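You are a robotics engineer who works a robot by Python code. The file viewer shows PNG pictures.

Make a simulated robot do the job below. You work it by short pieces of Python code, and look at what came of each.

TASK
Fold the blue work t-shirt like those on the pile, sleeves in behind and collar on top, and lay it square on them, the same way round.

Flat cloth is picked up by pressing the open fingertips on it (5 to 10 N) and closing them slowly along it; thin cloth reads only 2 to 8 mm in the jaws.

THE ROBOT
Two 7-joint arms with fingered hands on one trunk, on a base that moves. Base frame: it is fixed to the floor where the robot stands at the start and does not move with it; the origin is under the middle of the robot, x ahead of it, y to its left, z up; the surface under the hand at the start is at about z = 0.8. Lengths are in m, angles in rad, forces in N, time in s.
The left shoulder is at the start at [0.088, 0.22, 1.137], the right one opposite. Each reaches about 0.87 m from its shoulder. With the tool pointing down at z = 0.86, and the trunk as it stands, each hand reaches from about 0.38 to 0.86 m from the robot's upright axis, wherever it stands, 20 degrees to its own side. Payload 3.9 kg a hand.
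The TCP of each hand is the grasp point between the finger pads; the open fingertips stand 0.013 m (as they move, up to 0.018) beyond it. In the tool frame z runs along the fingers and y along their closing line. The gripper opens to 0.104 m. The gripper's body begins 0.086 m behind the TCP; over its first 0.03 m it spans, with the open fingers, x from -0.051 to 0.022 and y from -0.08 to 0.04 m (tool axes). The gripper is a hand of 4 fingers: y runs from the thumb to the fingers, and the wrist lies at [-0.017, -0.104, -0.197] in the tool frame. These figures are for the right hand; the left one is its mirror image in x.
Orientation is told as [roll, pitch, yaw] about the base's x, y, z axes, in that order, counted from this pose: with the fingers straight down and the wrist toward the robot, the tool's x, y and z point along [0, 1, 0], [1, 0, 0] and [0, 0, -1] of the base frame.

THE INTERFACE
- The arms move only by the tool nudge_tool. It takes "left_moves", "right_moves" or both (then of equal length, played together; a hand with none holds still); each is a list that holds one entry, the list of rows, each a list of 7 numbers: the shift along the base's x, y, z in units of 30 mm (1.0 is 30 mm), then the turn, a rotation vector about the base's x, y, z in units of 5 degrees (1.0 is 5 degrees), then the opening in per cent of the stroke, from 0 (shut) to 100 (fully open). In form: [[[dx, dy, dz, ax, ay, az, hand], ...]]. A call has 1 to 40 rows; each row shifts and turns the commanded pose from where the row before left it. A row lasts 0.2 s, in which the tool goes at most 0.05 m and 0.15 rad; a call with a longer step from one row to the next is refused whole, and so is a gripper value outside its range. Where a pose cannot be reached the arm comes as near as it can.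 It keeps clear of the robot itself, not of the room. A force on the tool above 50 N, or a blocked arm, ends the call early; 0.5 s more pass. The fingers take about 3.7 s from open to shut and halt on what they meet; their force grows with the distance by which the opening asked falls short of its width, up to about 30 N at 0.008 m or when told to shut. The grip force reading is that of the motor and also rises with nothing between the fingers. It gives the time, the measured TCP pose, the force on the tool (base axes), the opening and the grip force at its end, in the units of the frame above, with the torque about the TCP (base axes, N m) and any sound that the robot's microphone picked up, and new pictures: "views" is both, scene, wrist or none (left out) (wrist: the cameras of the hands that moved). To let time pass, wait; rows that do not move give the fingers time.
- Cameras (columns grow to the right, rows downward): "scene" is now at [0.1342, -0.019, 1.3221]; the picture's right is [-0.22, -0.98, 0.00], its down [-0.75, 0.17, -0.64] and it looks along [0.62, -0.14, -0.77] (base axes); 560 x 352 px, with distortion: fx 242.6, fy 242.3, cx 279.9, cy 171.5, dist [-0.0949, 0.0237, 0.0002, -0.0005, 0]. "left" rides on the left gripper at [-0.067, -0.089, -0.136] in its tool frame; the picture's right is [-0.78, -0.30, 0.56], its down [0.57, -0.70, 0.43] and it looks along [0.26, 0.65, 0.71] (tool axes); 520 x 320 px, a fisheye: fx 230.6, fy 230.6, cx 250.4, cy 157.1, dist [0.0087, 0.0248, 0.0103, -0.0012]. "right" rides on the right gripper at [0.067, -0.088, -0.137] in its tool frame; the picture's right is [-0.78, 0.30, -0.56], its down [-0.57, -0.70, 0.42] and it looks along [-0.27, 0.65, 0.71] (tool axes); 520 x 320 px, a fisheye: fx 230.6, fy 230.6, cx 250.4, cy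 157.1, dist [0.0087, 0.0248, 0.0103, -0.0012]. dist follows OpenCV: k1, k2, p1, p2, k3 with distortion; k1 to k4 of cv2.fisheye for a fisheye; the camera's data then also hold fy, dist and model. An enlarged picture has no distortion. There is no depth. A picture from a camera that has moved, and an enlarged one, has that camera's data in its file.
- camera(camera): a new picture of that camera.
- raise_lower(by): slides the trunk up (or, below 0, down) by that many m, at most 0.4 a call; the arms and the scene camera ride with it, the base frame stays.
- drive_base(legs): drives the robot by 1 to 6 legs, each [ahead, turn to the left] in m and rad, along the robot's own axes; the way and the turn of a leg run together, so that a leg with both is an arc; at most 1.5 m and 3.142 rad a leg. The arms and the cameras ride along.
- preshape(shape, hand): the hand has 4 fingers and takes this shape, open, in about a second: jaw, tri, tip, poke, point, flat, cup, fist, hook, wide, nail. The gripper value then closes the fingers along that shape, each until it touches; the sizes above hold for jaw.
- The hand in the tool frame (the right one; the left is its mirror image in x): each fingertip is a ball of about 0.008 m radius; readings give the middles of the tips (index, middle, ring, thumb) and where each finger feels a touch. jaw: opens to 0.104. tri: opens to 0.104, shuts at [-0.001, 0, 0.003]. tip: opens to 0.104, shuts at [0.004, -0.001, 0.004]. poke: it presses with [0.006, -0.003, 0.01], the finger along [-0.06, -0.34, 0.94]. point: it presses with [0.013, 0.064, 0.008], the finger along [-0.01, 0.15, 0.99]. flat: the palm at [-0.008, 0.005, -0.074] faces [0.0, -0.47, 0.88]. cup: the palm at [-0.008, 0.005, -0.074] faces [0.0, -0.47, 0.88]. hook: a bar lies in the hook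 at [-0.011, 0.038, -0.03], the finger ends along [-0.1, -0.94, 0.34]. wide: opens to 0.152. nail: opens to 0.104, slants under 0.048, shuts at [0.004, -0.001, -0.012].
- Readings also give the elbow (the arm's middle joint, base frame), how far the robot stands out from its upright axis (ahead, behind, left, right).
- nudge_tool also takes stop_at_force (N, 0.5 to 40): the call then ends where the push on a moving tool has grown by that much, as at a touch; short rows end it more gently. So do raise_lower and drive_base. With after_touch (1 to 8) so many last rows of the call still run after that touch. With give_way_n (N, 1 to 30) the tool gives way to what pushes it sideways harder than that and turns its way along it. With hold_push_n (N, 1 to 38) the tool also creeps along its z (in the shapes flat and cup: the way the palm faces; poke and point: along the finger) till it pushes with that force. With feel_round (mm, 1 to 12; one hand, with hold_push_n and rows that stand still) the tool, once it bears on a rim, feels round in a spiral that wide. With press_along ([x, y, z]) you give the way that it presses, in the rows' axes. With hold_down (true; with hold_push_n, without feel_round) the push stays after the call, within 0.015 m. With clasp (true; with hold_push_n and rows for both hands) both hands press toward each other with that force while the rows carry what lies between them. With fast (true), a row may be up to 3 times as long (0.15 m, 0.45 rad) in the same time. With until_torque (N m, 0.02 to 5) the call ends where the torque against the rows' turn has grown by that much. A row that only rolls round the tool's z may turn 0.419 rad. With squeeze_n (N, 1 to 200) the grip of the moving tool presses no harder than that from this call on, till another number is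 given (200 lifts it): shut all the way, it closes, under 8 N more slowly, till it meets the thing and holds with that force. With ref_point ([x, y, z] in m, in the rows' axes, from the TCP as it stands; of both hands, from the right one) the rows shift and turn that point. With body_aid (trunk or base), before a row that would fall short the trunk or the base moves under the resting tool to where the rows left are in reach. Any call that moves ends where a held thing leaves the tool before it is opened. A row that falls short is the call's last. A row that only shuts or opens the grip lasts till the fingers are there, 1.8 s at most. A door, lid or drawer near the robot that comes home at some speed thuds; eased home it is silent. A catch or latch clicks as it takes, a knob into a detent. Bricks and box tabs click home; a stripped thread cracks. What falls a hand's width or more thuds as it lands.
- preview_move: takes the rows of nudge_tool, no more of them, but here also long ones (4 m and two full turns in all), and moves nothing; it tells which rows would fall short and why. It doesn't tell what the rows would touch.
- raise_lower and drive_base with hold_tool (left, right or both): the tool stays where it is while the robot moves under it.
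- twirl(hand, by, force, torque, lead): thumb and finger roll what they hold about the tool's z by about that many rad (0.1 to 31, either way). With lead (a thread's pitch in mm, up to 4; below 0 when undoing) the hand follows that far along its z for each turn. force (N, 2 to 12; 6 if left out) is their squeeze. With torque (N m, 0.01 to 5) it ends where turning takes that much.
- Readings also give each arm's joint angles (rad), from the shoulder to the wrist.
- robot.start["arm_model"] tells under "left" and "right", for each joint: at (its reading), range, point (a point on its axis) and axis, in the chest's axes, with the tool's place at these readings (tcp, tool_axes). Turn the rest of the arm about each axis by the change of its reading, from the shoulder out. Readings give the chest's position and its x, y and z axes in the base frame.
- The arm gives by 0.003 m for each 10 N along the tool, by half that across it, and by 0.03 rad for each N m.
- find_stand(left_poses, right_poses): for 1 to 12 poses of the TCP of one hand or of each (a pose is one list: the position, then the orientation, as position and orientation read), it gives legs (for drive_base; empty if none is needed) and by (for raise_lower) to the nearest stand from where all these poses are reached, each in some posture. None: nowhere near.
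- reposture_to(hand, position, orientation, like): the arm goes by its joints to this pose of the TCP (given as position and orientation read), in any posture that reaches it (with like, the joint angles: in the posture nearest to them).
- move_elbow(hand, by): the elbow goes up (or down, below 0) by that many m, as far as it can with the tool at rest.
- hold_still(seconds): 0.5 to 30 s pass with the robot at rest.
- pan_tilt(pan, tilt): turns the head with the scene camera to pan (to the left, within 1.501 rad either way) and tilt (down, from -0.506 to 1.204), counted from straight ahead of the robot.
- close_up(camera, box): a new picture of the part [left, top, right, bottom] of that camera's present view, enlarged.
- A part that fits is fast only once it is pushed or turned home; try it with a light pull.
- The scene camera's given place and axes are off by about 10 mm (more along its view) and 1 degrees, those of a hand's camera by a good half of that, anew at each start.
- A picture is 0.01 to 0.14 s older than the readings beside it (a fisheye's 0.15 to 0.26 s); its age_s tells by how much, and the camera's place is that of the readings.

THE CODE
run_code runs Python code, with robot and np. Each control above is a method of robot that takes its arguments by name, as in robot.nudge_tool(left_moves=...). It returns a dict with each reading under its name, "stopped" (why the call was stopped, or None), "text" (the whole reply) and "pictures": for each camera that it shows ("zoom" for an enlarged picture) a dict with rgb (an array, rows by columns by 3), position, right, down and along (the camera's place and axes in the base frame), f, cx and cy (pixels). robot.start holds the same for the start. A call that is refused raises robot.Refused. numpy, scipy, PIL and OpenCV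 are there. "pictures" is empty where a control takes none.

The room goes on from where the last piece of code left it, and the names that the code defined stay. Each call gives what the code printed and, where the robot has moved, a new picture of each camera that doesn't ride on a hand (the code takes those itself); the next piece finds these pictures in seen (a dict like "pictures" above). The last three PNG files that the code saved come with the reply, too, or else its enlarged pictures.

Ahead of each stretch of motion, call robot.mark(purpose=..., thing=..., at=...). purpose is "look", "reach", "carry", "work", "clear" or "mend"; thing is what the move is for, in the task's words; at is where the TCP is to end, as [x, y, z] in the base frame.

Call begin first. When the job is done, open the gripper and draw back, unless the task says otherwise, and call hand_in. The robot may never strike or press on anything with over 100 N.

Request:
begin()

```text
The code runs in /workdir/runs/start0.
time_s: 0.0
left_position: [0.6039, 0.0672, 1.042]
left_orientation: [0.004, 0.002, 0.009]
left_ft_force: [0.0, 0.0, 0.0]
left_torque: [0.0, 0.0, 0.0]
left_opening: 0.1036
left_gripper_force: 0.1
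left_shape: jaw
left_fingertips: [[-0.012, 0.0585, 0.0023], [0.0109, 0.0604, 0.0034], [0.0354, 0.0607, -0.0002], [0.0007, -0.0602, 0.0012]]
left_joint angles: [1.077, 0.681, -0.691, 1.927, 0.752, -1.787, 1.07]
left_elbow: [0.341, 0.3391, 1.0579]
right_position: [0.5137, -0.3228, 1.1272]
right_orientation: [0.002, -0.01, 0.002]
right_ft_force: [0.0, 0.0, 0.0]
right_torque: [0.0, 0.0, 0.0]
right_opening: 0.1036
right_gripper_force: 0.0
right_shape: jaw
right_fingertips: [[0.0118, 0.0593, 0.0028], [-0.011, 0.0598, 0.0036], [-0.0347, 0.0592, -0.0001], [0.0, -0.0611, 0.0011]]
right_joint angles: [0.508, 1.492, 0.075, 2.182, 1.408, -1.574, 0.74]
right_elbow: [0.1571, -0.502, 1.135]
trunk travel left (down, up): [-0.579, 0.361]
robot x, y, heading: [-0.0017, -0.0036, -0.003]
stands out: [0.68, 0.24, 0.41, 0.58]
chest position: [0.0001, -0.0, 1.1264]
chest axes: [[1.0, 0.0, -0.0002], [0.0, 1.0, 0.0001], [0.0002, -0.0001, 1.0]]
head pan, tilt: [-0.222, 0.881]
at 0 s; pictures: scene
```

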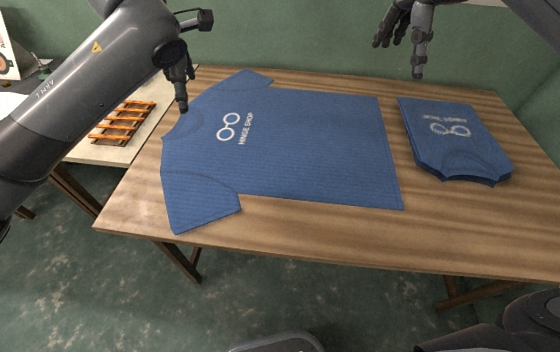

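```python
import numpy as np, cv2
from PIL import Image
print(robot.start.keys())
s=robot.start['pictures']['scene']
print({k:v for k,v in s.items() if k!='rgb'})
print(robot.start['arm_model'])
r=robot.camera(camera='scene')
print(r['text'])
Image.fromarray(r['pictures']['scene']['rgb']).resize((1680,1056),Image.LANCZOS).save('scene0.png')
z=robot.close_up(camera='scene',box=[380,80,530,200])
print({k:v for k,v in z['pictures']['zoom'].items() if k!='rgb'}, z['pictures']['zoom']['rgb'].shape)
Image.fromarray(z['pictures']['zoom']['rgb']).save('pile0.png')
z2=robot.close_up(camera='scene',box=[140,55,420,245])
Image.fromarray(z2['pictures']['zoom']['rgb']).save('shirt0.png')
```

```text
dict_keys(['stopped', 'text', 'time_s', 'left_position', 'left_orientation', 'left_ft_force', 'left_torque', 'left_opening', 'left_gripper_force', 'left_shape', 'left_fingertips', 'left_joint angles', 'left_elbow', 'right_position', 'right_orientation', 'right_ft_force', 'right_torque', 'right_opening', 'right_gripper_force', 'right_shape', 'right_fingertips', 'right_joint angles', 'right_elbow', 'trunk travel left (down, up)', 'robot x, y, heading', 'stands out', 'chest position', 'chest axes', 'head pan, tilt', 'pictures', 'arm_model'])
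{'position': array([ 0.1342, -0.019 ,  1.3221]), 'right': array([-0.2202, -0.9755,  0.    ]), 'down': array([-0.7529,  0.17  , -0.6358]), 'along': array([ 0.6202, -0.14  , -0.7718]), 'f': 242.6, 'cx': 279.9, 'cy': 171.5, 'fy': 242.3, 'dist': array([-0.0949,  0.0237,  0.0002, -0.0005,  0.    ]), 'model': 'radial', 'age_s': 0.134}
{'left': {'at': [1.076, 0.6812, -0.69132, 1.92719, 0.75241, -1.78669, 1.06971], 'range': [[-1.15192, 2.96706], [-0.40143, 2.56563], [-2.56563, 2.56563], [0.03491, 2.51327], [-2.86234, 2.86234], [-2.00713, 2.00713], [-3.00197, 3.00197]], 'point': [[0.0698, 0.1536, 0.0001], [0.0879, 0.22, 0.0104], [0.1587, 0.2621, -0.0166], [0.3412, 0.3386, -0.0687], [0.3976, 0.2512, -0.0244], [0.4993, 0.0827, 0.1127], [0.5323, 0.0831, 0.0687]], 'axis': [[0.0001, -0.9554, -0.2954], [0.4747, -0.26, 0.8409], [-0.817, -0.4856, 0.311], [-0.0503, -0.4772, -0.8774], [-0.2533, 0.8558, -0.4509], [-0.697, -0.4847, -0.5285], [-0.601, -0.0072, 0.7992]], 'slides': [False, False, False, False, False, False, False], 'tcp': [0.6036, 0.0673, -0.084], 'tool_axes': [[-0.0084, 1.0, 0.0027], [1.0, 0.0084, -0.001], [-0.001, 0.0027, -1.0]]}, 'right': {'at': [0.50841, 1.49156, 0.07522, 2.18114, 1.40778, -1.57429, 0.73932], 'range': [[-1.15192, 2.96706], [-0.40143, 2.56563], [-2.56563, 2.56563], [0.03491, 2.51327], [-2.86234, 2.86234], [-2.00713, 2.00713], [-3.00197, 3.00197]], 'point': [[0.0698, -0.1534, 0.0001], [0.0798, -0.2222, 0.0026], [0.0954, -0.3075, -0.0004], [0.1568, -0.5024, 0.0085], [0.2391, -0.4506, 0.0662], [0.407, -0.3399, 0.1968], [0.4406, -0.3398, 0.1532]], 'axis': [[-0.0001, -0.9553, 0.2956], [-0.8734, -0.1439, -0.4652], [0.1802, -0.983, -0.0343], [-0.5168, -0.1243, 0.847], [0.5825, 0.674, 0.4543], [0.5352, -0.7387, 0.4098], [0.6098, 0.0021, -0.7926]], 'slides': [False,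 False, False, False, False, False, False], 'tcp': [0.5134, -0.3226, 0.0013], 'tool_axes': [[-0.0016, 1.0, 0.0015], [0.9999, 0.0016, 0.01], [0.01, 0.0015, -0.9999]]}}
taken
{'position': array([ 0.1342, -0.019 ,  1.3221]), 'right': array([-0.2202, -0.9755,  0.    ]), 'down': array([-0.7529,  0.17  , -0.6358]), 'along': array([ 0.6202, -0.14  , -0.7718]), 'f': 644.9, 'cx': -220.6, 'cy': 267.4, 'age_s': 0.134} (350, 560, 3)
at 0 s; pictures: scene0.png, pile0.png, shirt0.png
```

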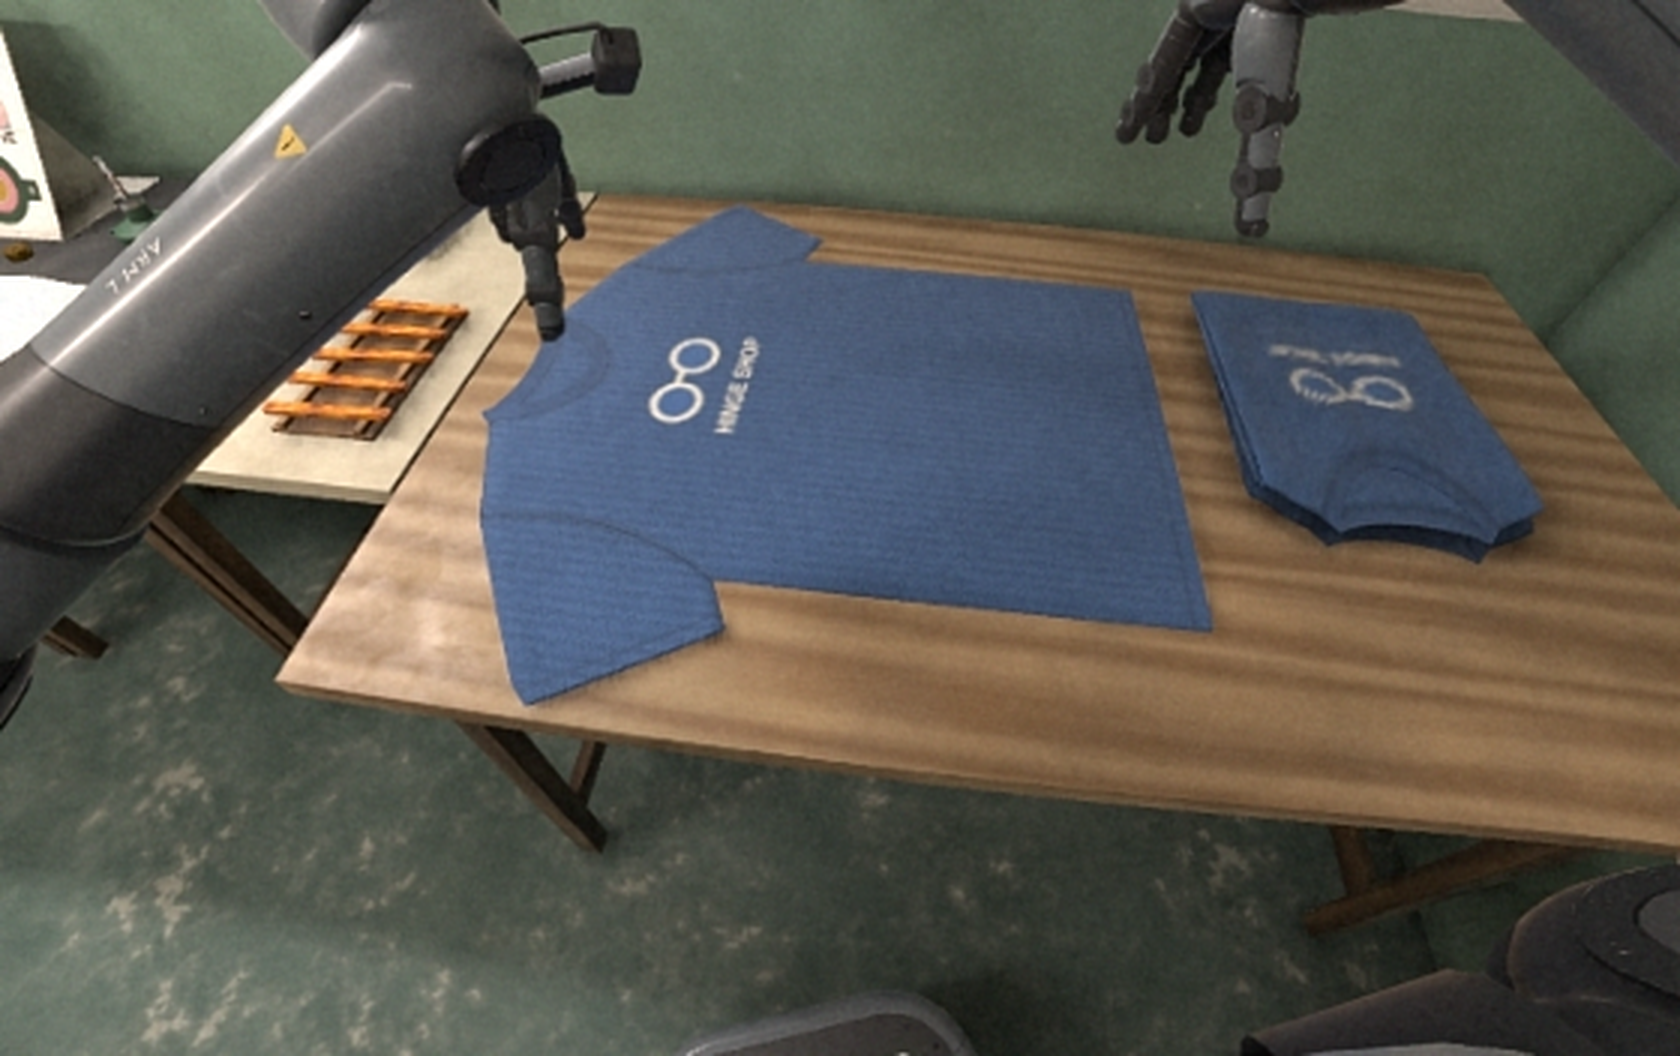

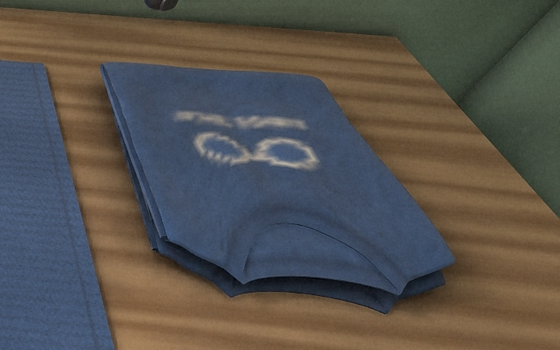

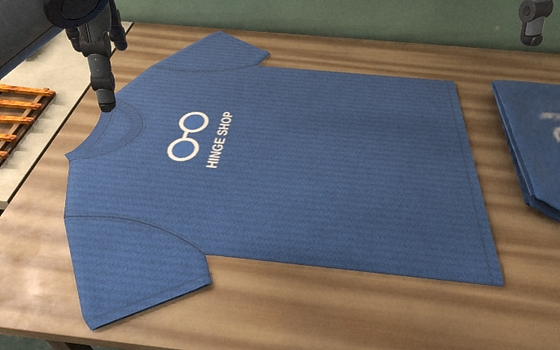

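```python
def ray(p,uv):
    uv=np.array(uv,float).reshape(-1,1,2)
    K=np.array([[p['f'],0,p['cx']],[0,p.get('fy',p['f']),p['cy']],[0,0,1]])
    if 'dist' in p and p.get('model')=='radial':
        n=cv2.undistortPointsIter(uv,K,np.array(p['dist']),None,None,(3,100,1e-9)).reshape(-1,2)
    elif 'dist' in p:
        n=cv2.fisheye.undistortPoints(uv,K,np.array(p['dist'])).reshape(-1,2)
    else:
        n=(uv.reshape(-1,2)-[p['cx'],p['cy']])/p['f']
    return n[:,0:1]*p['right']+n[:,1:2]*p['down']+p['along']
def onz(p,uv,z=0.8):
    d=ray(p,uv); t=(z-p['position'][2])/d[:,2]
    return p['position']+d*t[:,None]
def proj(p,P):
    P=np.array(P,float).reshape(-1,3)-p['position']
    c=np.stack([P@p['right'],P@p['down'],P@p['along']],1)
    K=np.array([[p['f'],0,p['cx']],[0,p.get('fy',p['f']),p['cy']],[0,0,1]])
    if 'dist' in p and p.get('model')=='radial':
        x=c[:,0]/c[:,2];y=c[:,1]/c[:,2];k1,k2,p1,p2,k3=p['dist'];r2=x*x+y*y
        f=1+k1*r2+k2*r2**2+k3*r2**3
        xd=x*f+2*p1*x*y+p2*(r2+2*x*x); yd=y*f+p1*(r2+2*y*y)+2*p2*x*y
    elif 'dist' in p:
        rr=np.hypot(c[:,0],c[:,1]); th=np.arctan2(rr,c[:,2]); k=p['dist']
        td=th*(1+k[0]*th**2+k[1]*th**4+k[2]*th**6+k[3]*th**8)
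        xd=c[:,0]/np.maximum(rr,1e-9)*td; yd=c[:,1]/np.maximum(rr,1e-9)*td
    else:
        xd=c[:,0]/c[:,2];yd=c[:,1]/c[:,2]
    uv=np.stack([K[0,0]*xd+K[0,2],K[1,1]*yd+K[1,2]],1)
    uv[c[:,2]<-0.0]=-1e4 if not('dist' in p and p.get('model')!='radial') else uv[c[:,2]<-0.0]
    return uv
def topview(p,z=0.8,xr=(0.2,1.2),yr=(-0.95,0.45),res=0.001,grid=True,name=None):
    xs=np.arange(xr[1],xr[0],-res); ys=np.arange(yr[1],yr[0],-res)
    X,Y=np.meshgrid(xs,ys,indexing='ij')
    uv=proj(p,np.stack([X.ravel(),Y.ravel(),np.full(X.size,z)],1)).reshape(X.shape+(2,)).astype(np.float32)
    im=cv2.remap(np.ascontiguousarray(p['rgb']),uv[...,0],uv[...,1],cv2.INTER_CUBIC)
    if grid:
        ov=im.copy()
        for x in np.arange(np.ceil(xr[0]*10)/10,xr[1],0.1):
            v=int(round((xr[1]-x)/res)); cv2.line(ov,(0,v),(im.shape[1],v),(255,255,0),1)
            cv2.putText(im,'%.1f'%x,(2,v-2),0,0.5,(255,255,0),1);cv2.putText(ov,'%.1f'%x,(2,v-2),0,0.5,(255,255,0),1)
        for y in np.arange(np.ceil(yr[0]*10)/10,yr[1],0.1):
            u=int(round((yr[1]-y)/res)); cv2.line(ov,(u,0),(u,im.shape[0]),(255,255,0),1)
            cv2.putText(im,'%.1f'%y,(u+2,14),0,0.5,(255,255,0),1);cv2.putText(ov,'%.1f'%y,(u+2,14),0,0.5,(255,255,0),1)
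        im=cv2.addWeighted(im,0.7,ov,0.3,0)
    if name: Image.fromarray(im).save(name)
    return im
sc0=r['pictures']['scene']
topview(sc0,name='top0.png')
L=robot.camera(camera='left')['pictures']['left'];R=robot.camera(camera='right')['pictures']['right']
L0,R0=L,R
Image.fromarray(L['rgb']).resize((1300,800),Image.LANCZOS).save('L.png')
Image.fromarray(R['rgb']).resize((1300,800),Image.LANCZOS).save('R.png')
print({k:v for k,v in L.items() if k!='rgb'});print({k:v for k,v in R.items() if k!='rgb'})
```

```text
{'position': array([ 0.5168, -0.0012,  1.1782]), 'right': array([-0.2904, -0.7761, -0.5598]), 'down': array([-0.7074,  0.5681, -0.4205]), 'along': array([ 0.6443,  0.274 , -0.714 ]), 'f': 230.6, 'cx': 250.4, 'cy': 157.1, 'fy': 230.6, 'dist': array([ 0.0087,  0.0248,  0.0103, -0.0012]), 'model': 'fisheye', 'age_s': 0.197}
{'position': array([ 0.4237, -0.2568,  1.2627]), 'right': array([ 0.2931, -0.7768,  0.5573]), 'down': array([-0.6963, -0.5729, -0.4324]), 'along': array([ 0.6552, -0.2613, -0.7089]), 'f': 230.6, 'cx': 250.4, 'cy': 157.1, 'fy': 230.6, 'dist': array([ 0.0087,  0.0248,  0.0103, -0.0012]), 'model': 'fisheye', 'age_s': 0.196}
at 0 s; pictures: top0.png, L.png, R.png
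```

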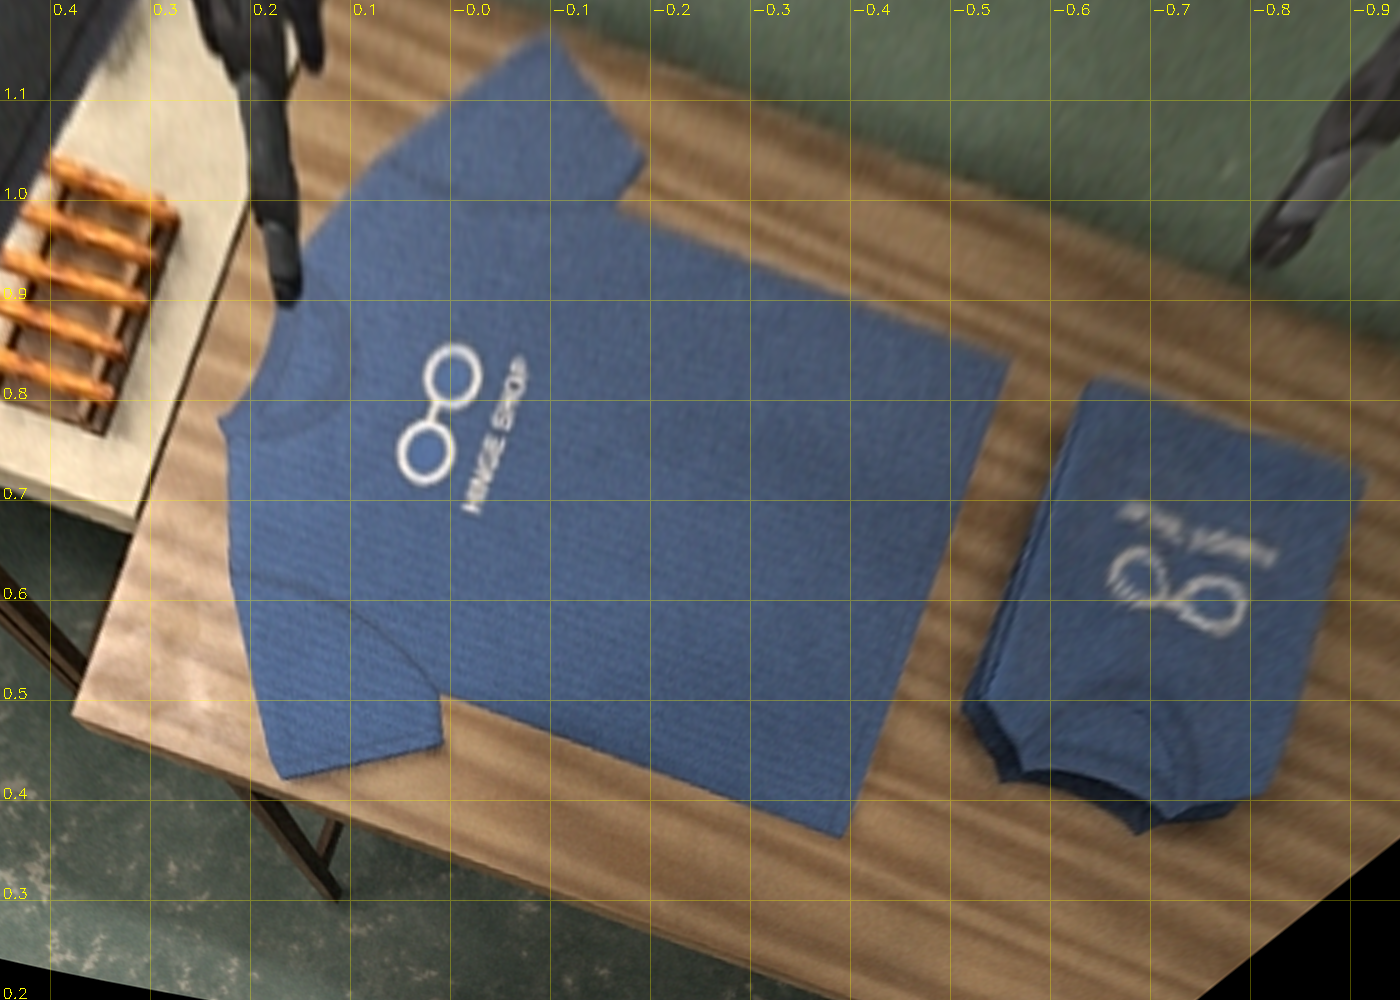

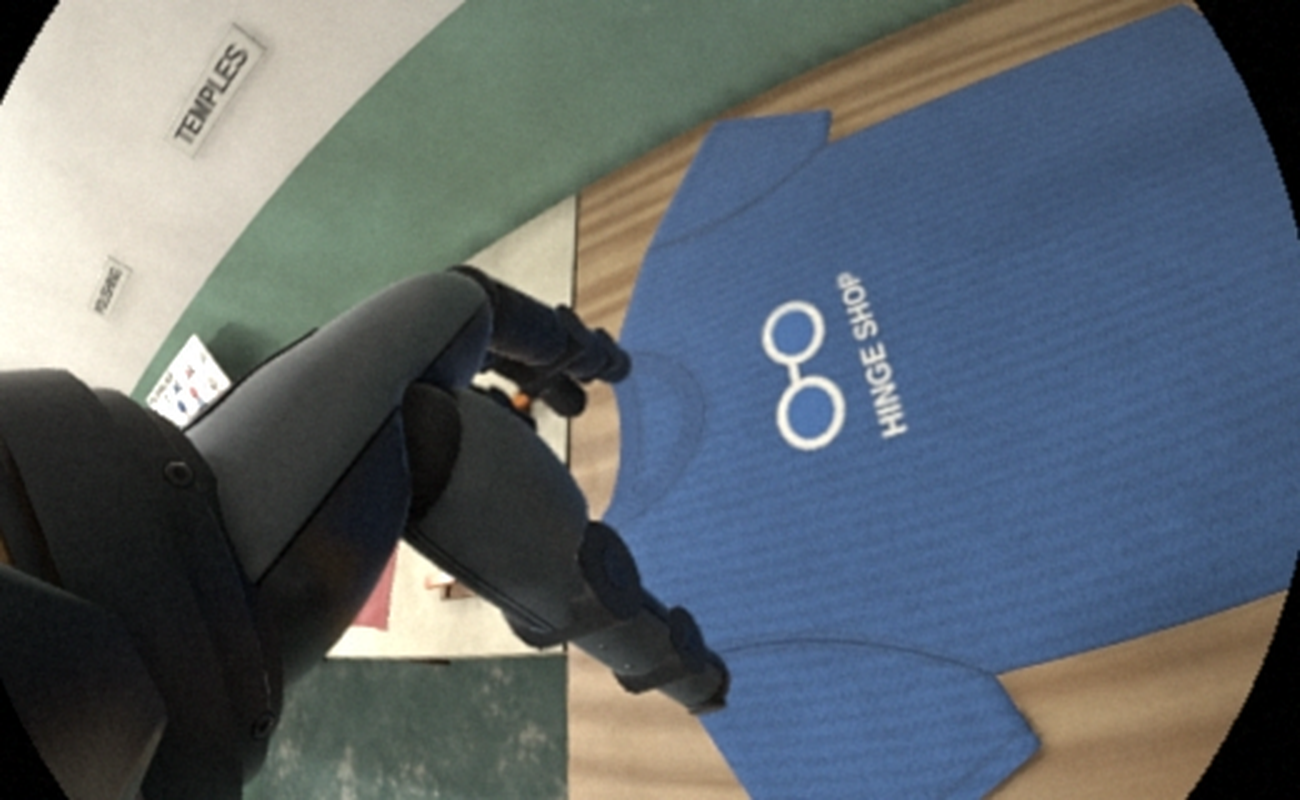

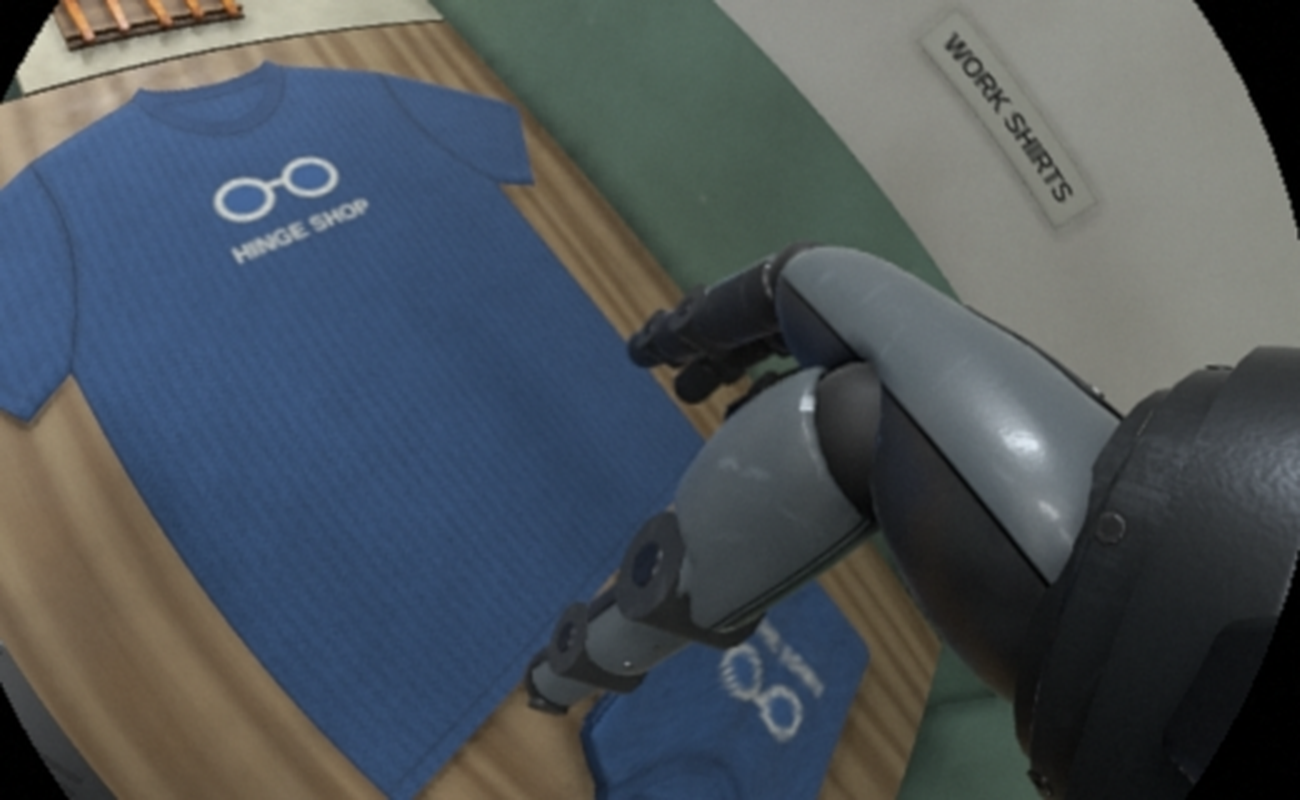

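```python
def zoom(cam,box,name=None,scale=2):
    p=robot.close_up(camera=cam,box=box)['pictures']['zoom']
    if name:
        im=Image.fromarray(p['rgb']); im.resize((im.width*scale,im.height*scale),Image.LANCZOS).save(name)
    return p
zp1=zoom('scene',[400,140,525,200],'a.png',3)
zp2=zoom('scene',[385,85,510,160],'b.png',3)
zp3=zoom('right',[220,220,380,320],'c.png',3)
for p in (zp1,zp2,zp3): print({k:v for k,v in p.items() if k!='rgb'},p['rgb'].shape)
def tri(obs):
    A=np.zeros((3,3));b=np.zeros(3)
    for p,uv in obs:
        d=ray(p,uv)[0];d/=np.linalg.norm(d);M=np.eye(3)-np.outer(d,d);A+=M;b+=M@p['position']
    X=np.linalg.solve(A,b)
    return X,[np.round(proj(p,X)[0]-uv,1) for p,uv in obs]
S=lambda u,v:((u+.5)/3-.5,(v+.5)/3-.5)
H=lambda u,v:((u+.5)/2.5-.5,(v+.5)/2.5-.5)
pts={'armpit near':[(sc0,S(714,581)),(L0,H(998,675)),(R0,H(72,373))],
'cuff near low':[(sc0,S(724,629)),(L0,H(1042,744)),(R0,H(30,424))],
'cuff far low':[(sc0,S(822,240)),(L0,H(831,111)),(R0,H(535,184))],
'cuff far up':[(sc0,S(742,206)),(L0,H(714,123)),(R0,H(518,104))],
'neck near':[(sc0,S(483,412)),(R0,H(139,90))],
'ring near':[(sc0,S(675,402)),(L0,H(811,413)),(R0,H(241,199))],
'ring far':[(sc0,S(694,357)),(L0,H(794,332)),(R0,H(312,176))],
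'pile ring L':[(sc0,S(1316,385)),(R0,H(741,672))],
'pile ring R':[(sc0,S(1385,394)),(R0,H(781,714))],
}
for k,o in pts.items(): print(k,*tri(o))
```

```text
{'position': array([ 0.1342, -0.019 ,  1.3221]), 'right': array([-0.2202, -0.9755,  0.    ]), 'down': array([-0.7529,  0.17  , -0.6358]), 'along': array([ 0.6202, -0.14  , -0.7718]), 'f': 942.0, 'cx': -477.6, 'cy': 181.5, 'age_s': 0.134} (350, 560, 3)
{'position': array([ 0.1342, -0.019 ,  1.3221]), 'right': array([-0.2202, -0.9755,  0.    ]), 'down': array([-0.7529,  0.17  , -0.6358]), 'along': array([ 0.6202, -0.14  , -0.7718]), 'f': 945.6, 'cx': -417.3, 'cy': 381.6, 'age_s': 0.134} (350, 560, 3)
{'position': array([ 0.4237, -0.2568,  1.2627]), 'right': array([ 0.2931, -0.7768,  0.5573]), 'down': array([-0.6963, -0.5729, -0.4324]), 'along': array([ 0.6552, -0.2613, -0.7089]), 'f': 571.2, 'cx': 89.9, 'cy': -90.7, 'age_s': 0.196} (520, 520, 3)
armpit near [0.51264402 0.00424132 0.79733184] [array([ 1.9, -1.8]), array([-5. ,  0.8]), array([-1.5,  2.9])]
cuff near low [0.46273893 0.00123824 0.79521093] [array([ 2.3, -1.7]), array([-5.1,  1.4]), array([-1.1,  2.3])]
cuff far low [ 1.02475313 -0.19401404  0.80745792] [array([-0. ,  0.3]), array([-2.9, -4.7]), array([-2.9,  3.1])]
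cuff far up [ 1.1383327  -0.09632245  0.81400787] [array([-0.9, -0.2]), array([-2.5, -5.2]), array([-3.2,  4.1])]
neck near [0.78641533 0.23414978 0.79627357] [array([-0.2, -0.2]), array([-0. ,  0.3])]
ring near [0.73431471 0.01847403 0.81276178] [array([ 1.7, -0.7]), array([-4.3, -1.8]), array([-2.4,  2.5])]
ring far [ 0.81135648 -0.00721112  0.80823913] [array([ 1.5, -0.6]), array([-4.4, -3.2]), array([-3.2,  3.2])]
pile ring L [ 0.61633514 -0.67107795  0.8083354 ] [array([-1.9,  0.1]), array([1.4, 1.5])]
pile ring R [ 0.59577906 -0.75860447  0.7967352 ] [array([-2.2,  0.3]), array([1.7, 1.5])]
at 0 s; pictures: a.png, b.png, c.png
```

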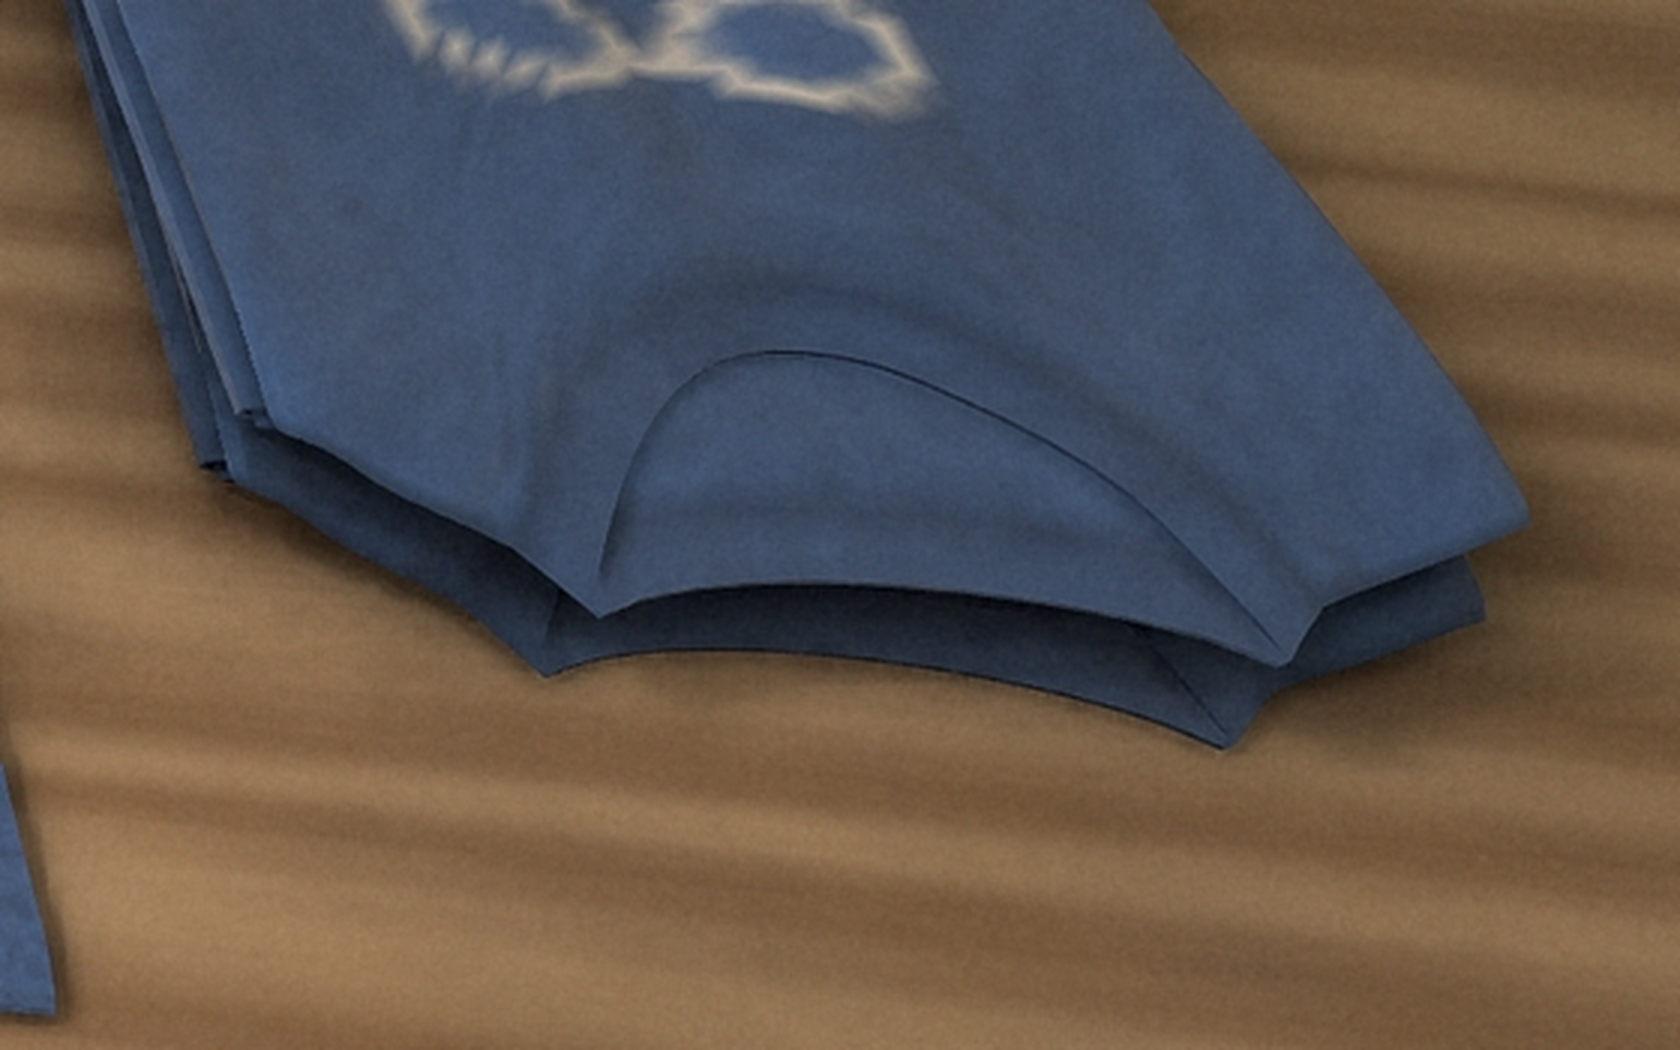

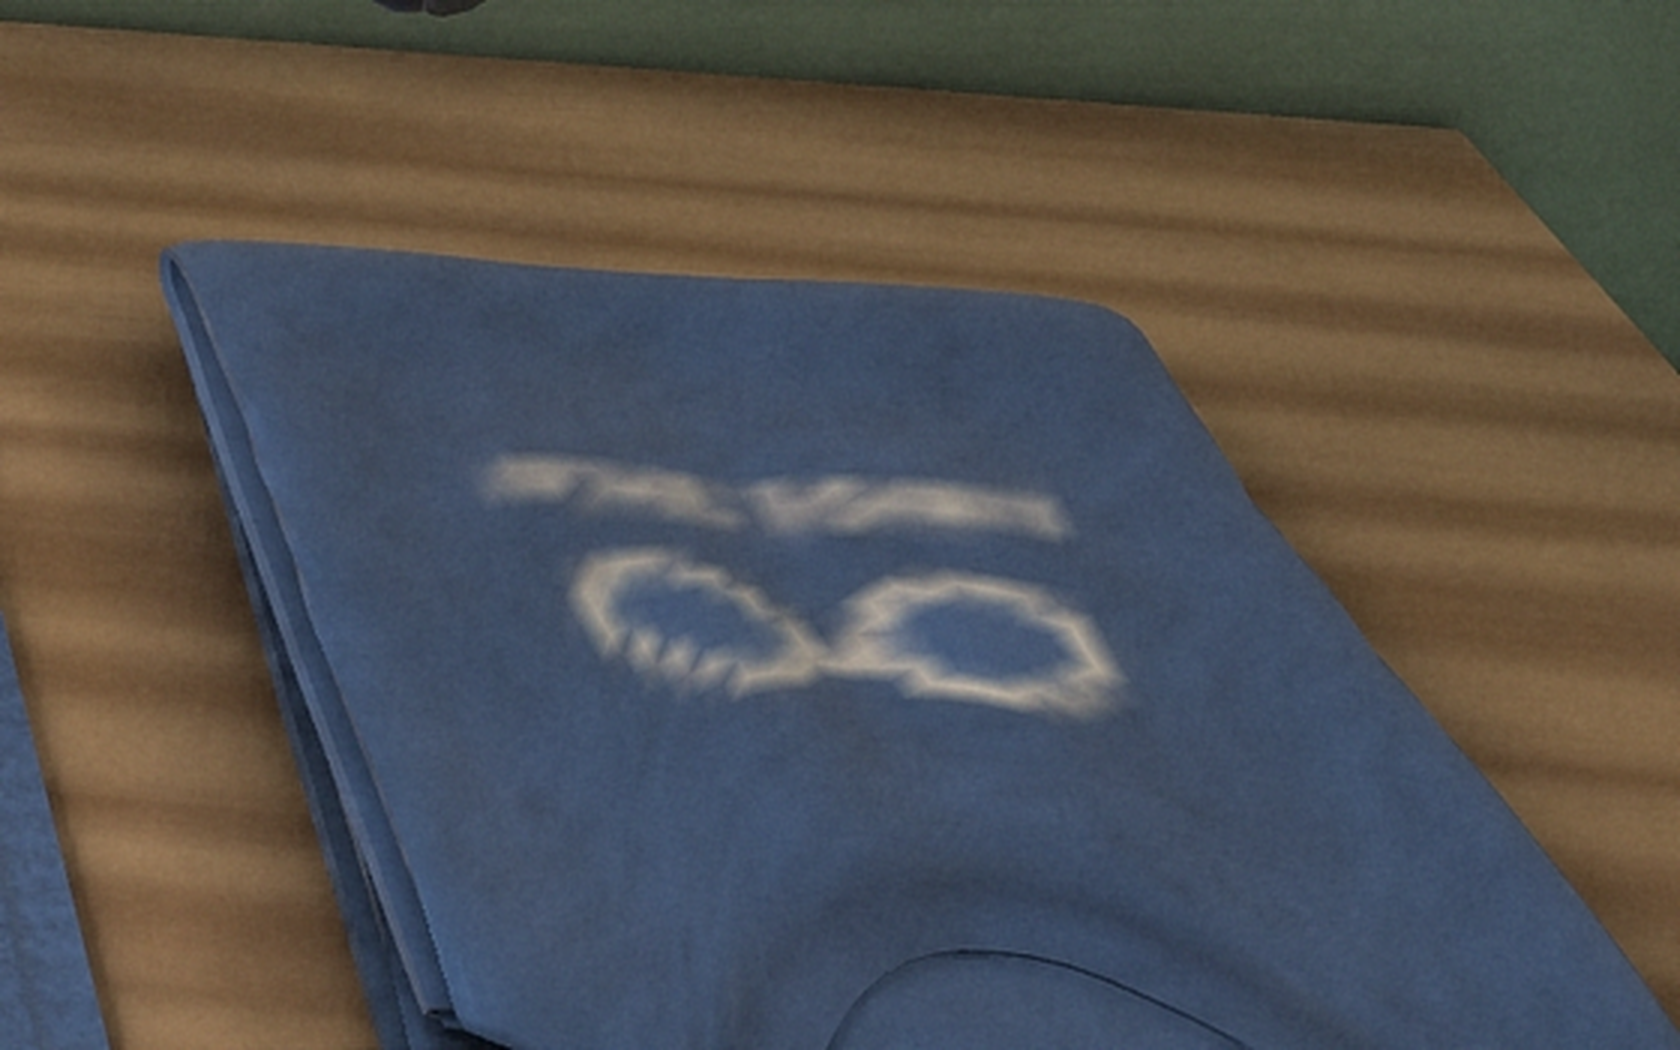

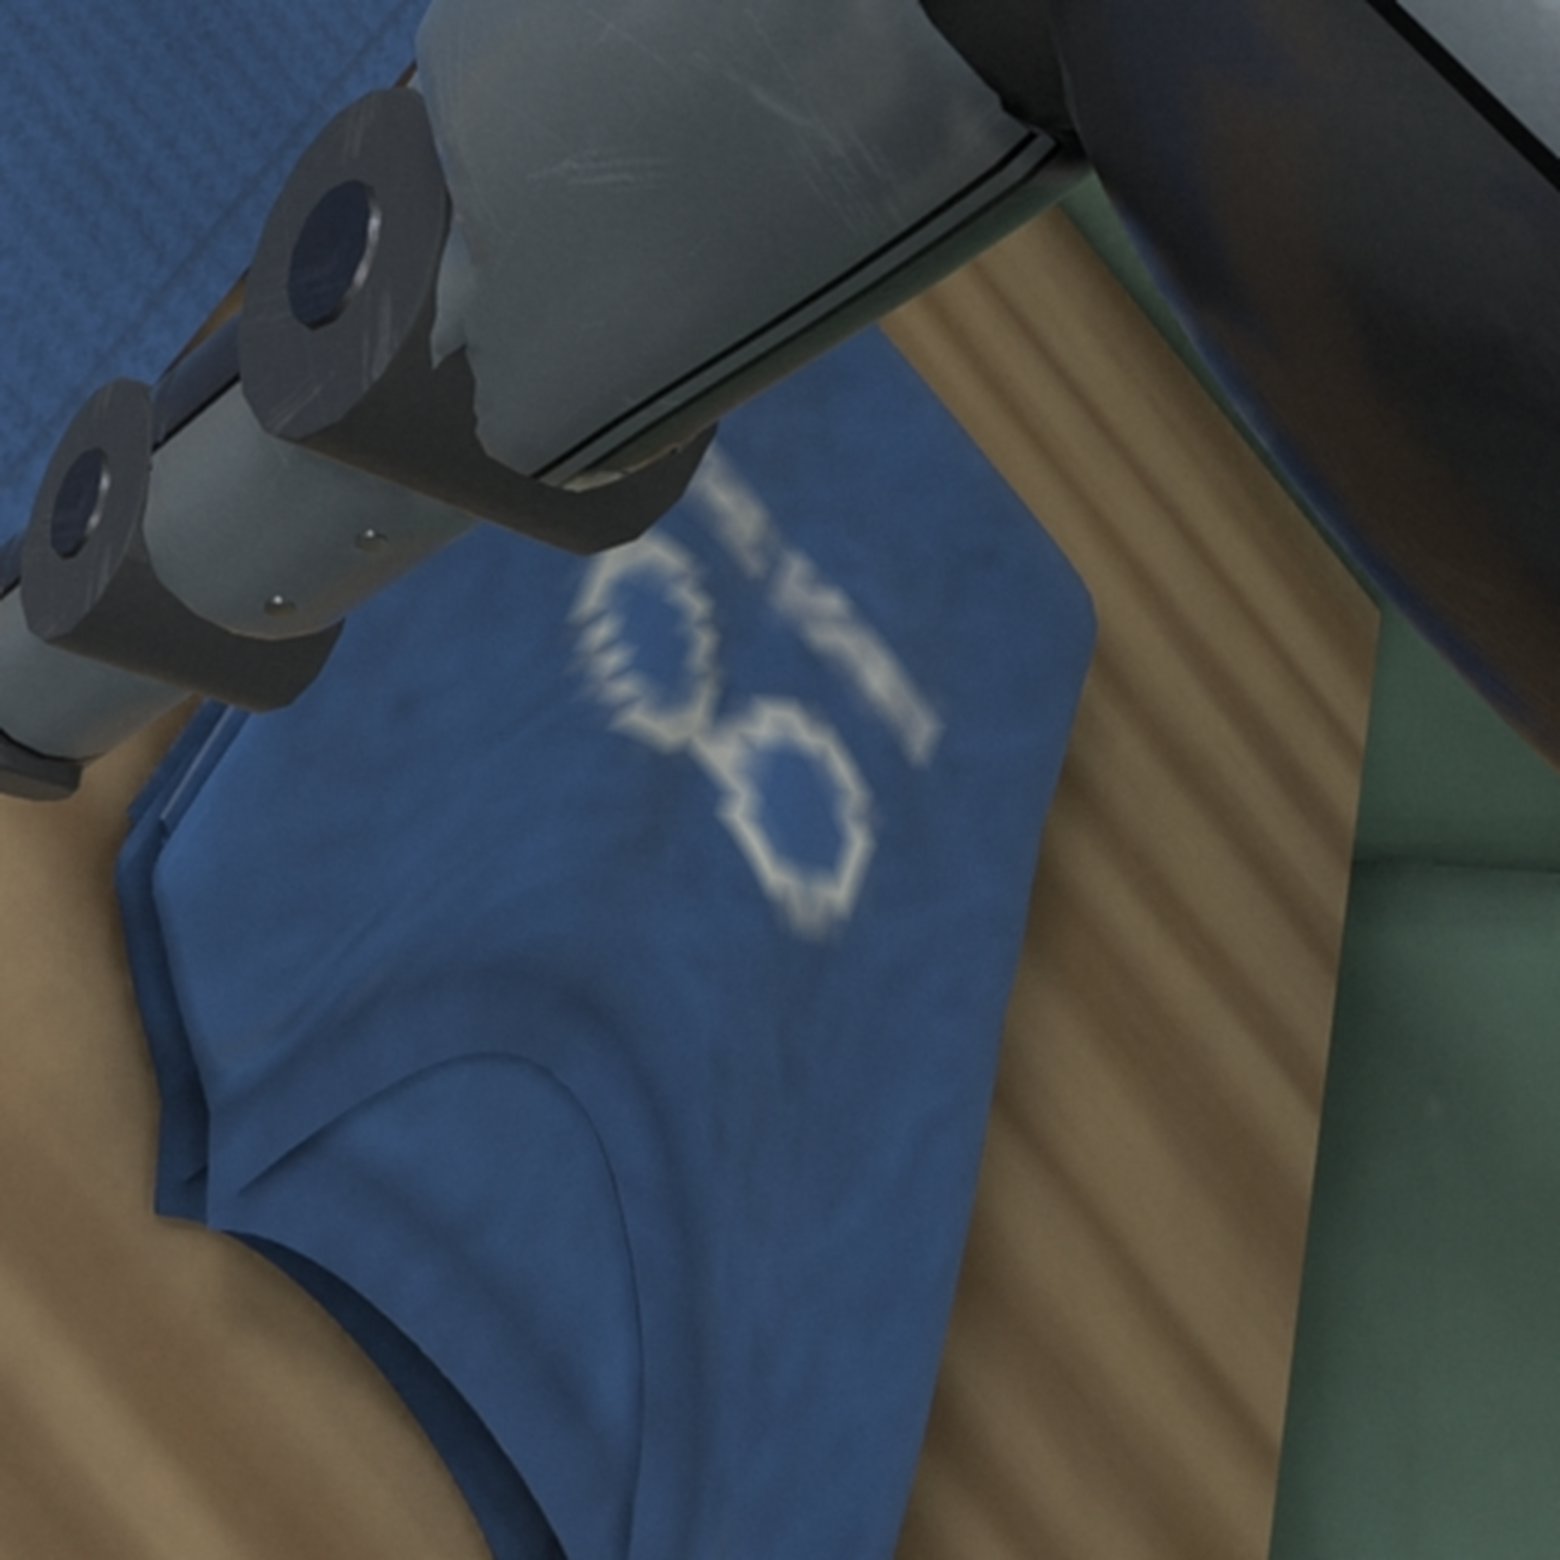

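```python
zc=zoom('left',[225,115,345,235],'a.png',2)
zd=zoom('scene',[150,160,260,240],'b.png',3)
ze=zoom('scene',[330,160,430,225],'c.png',3)
```

```text
at 0 s; pictures: a.png, b.png, c.png
```

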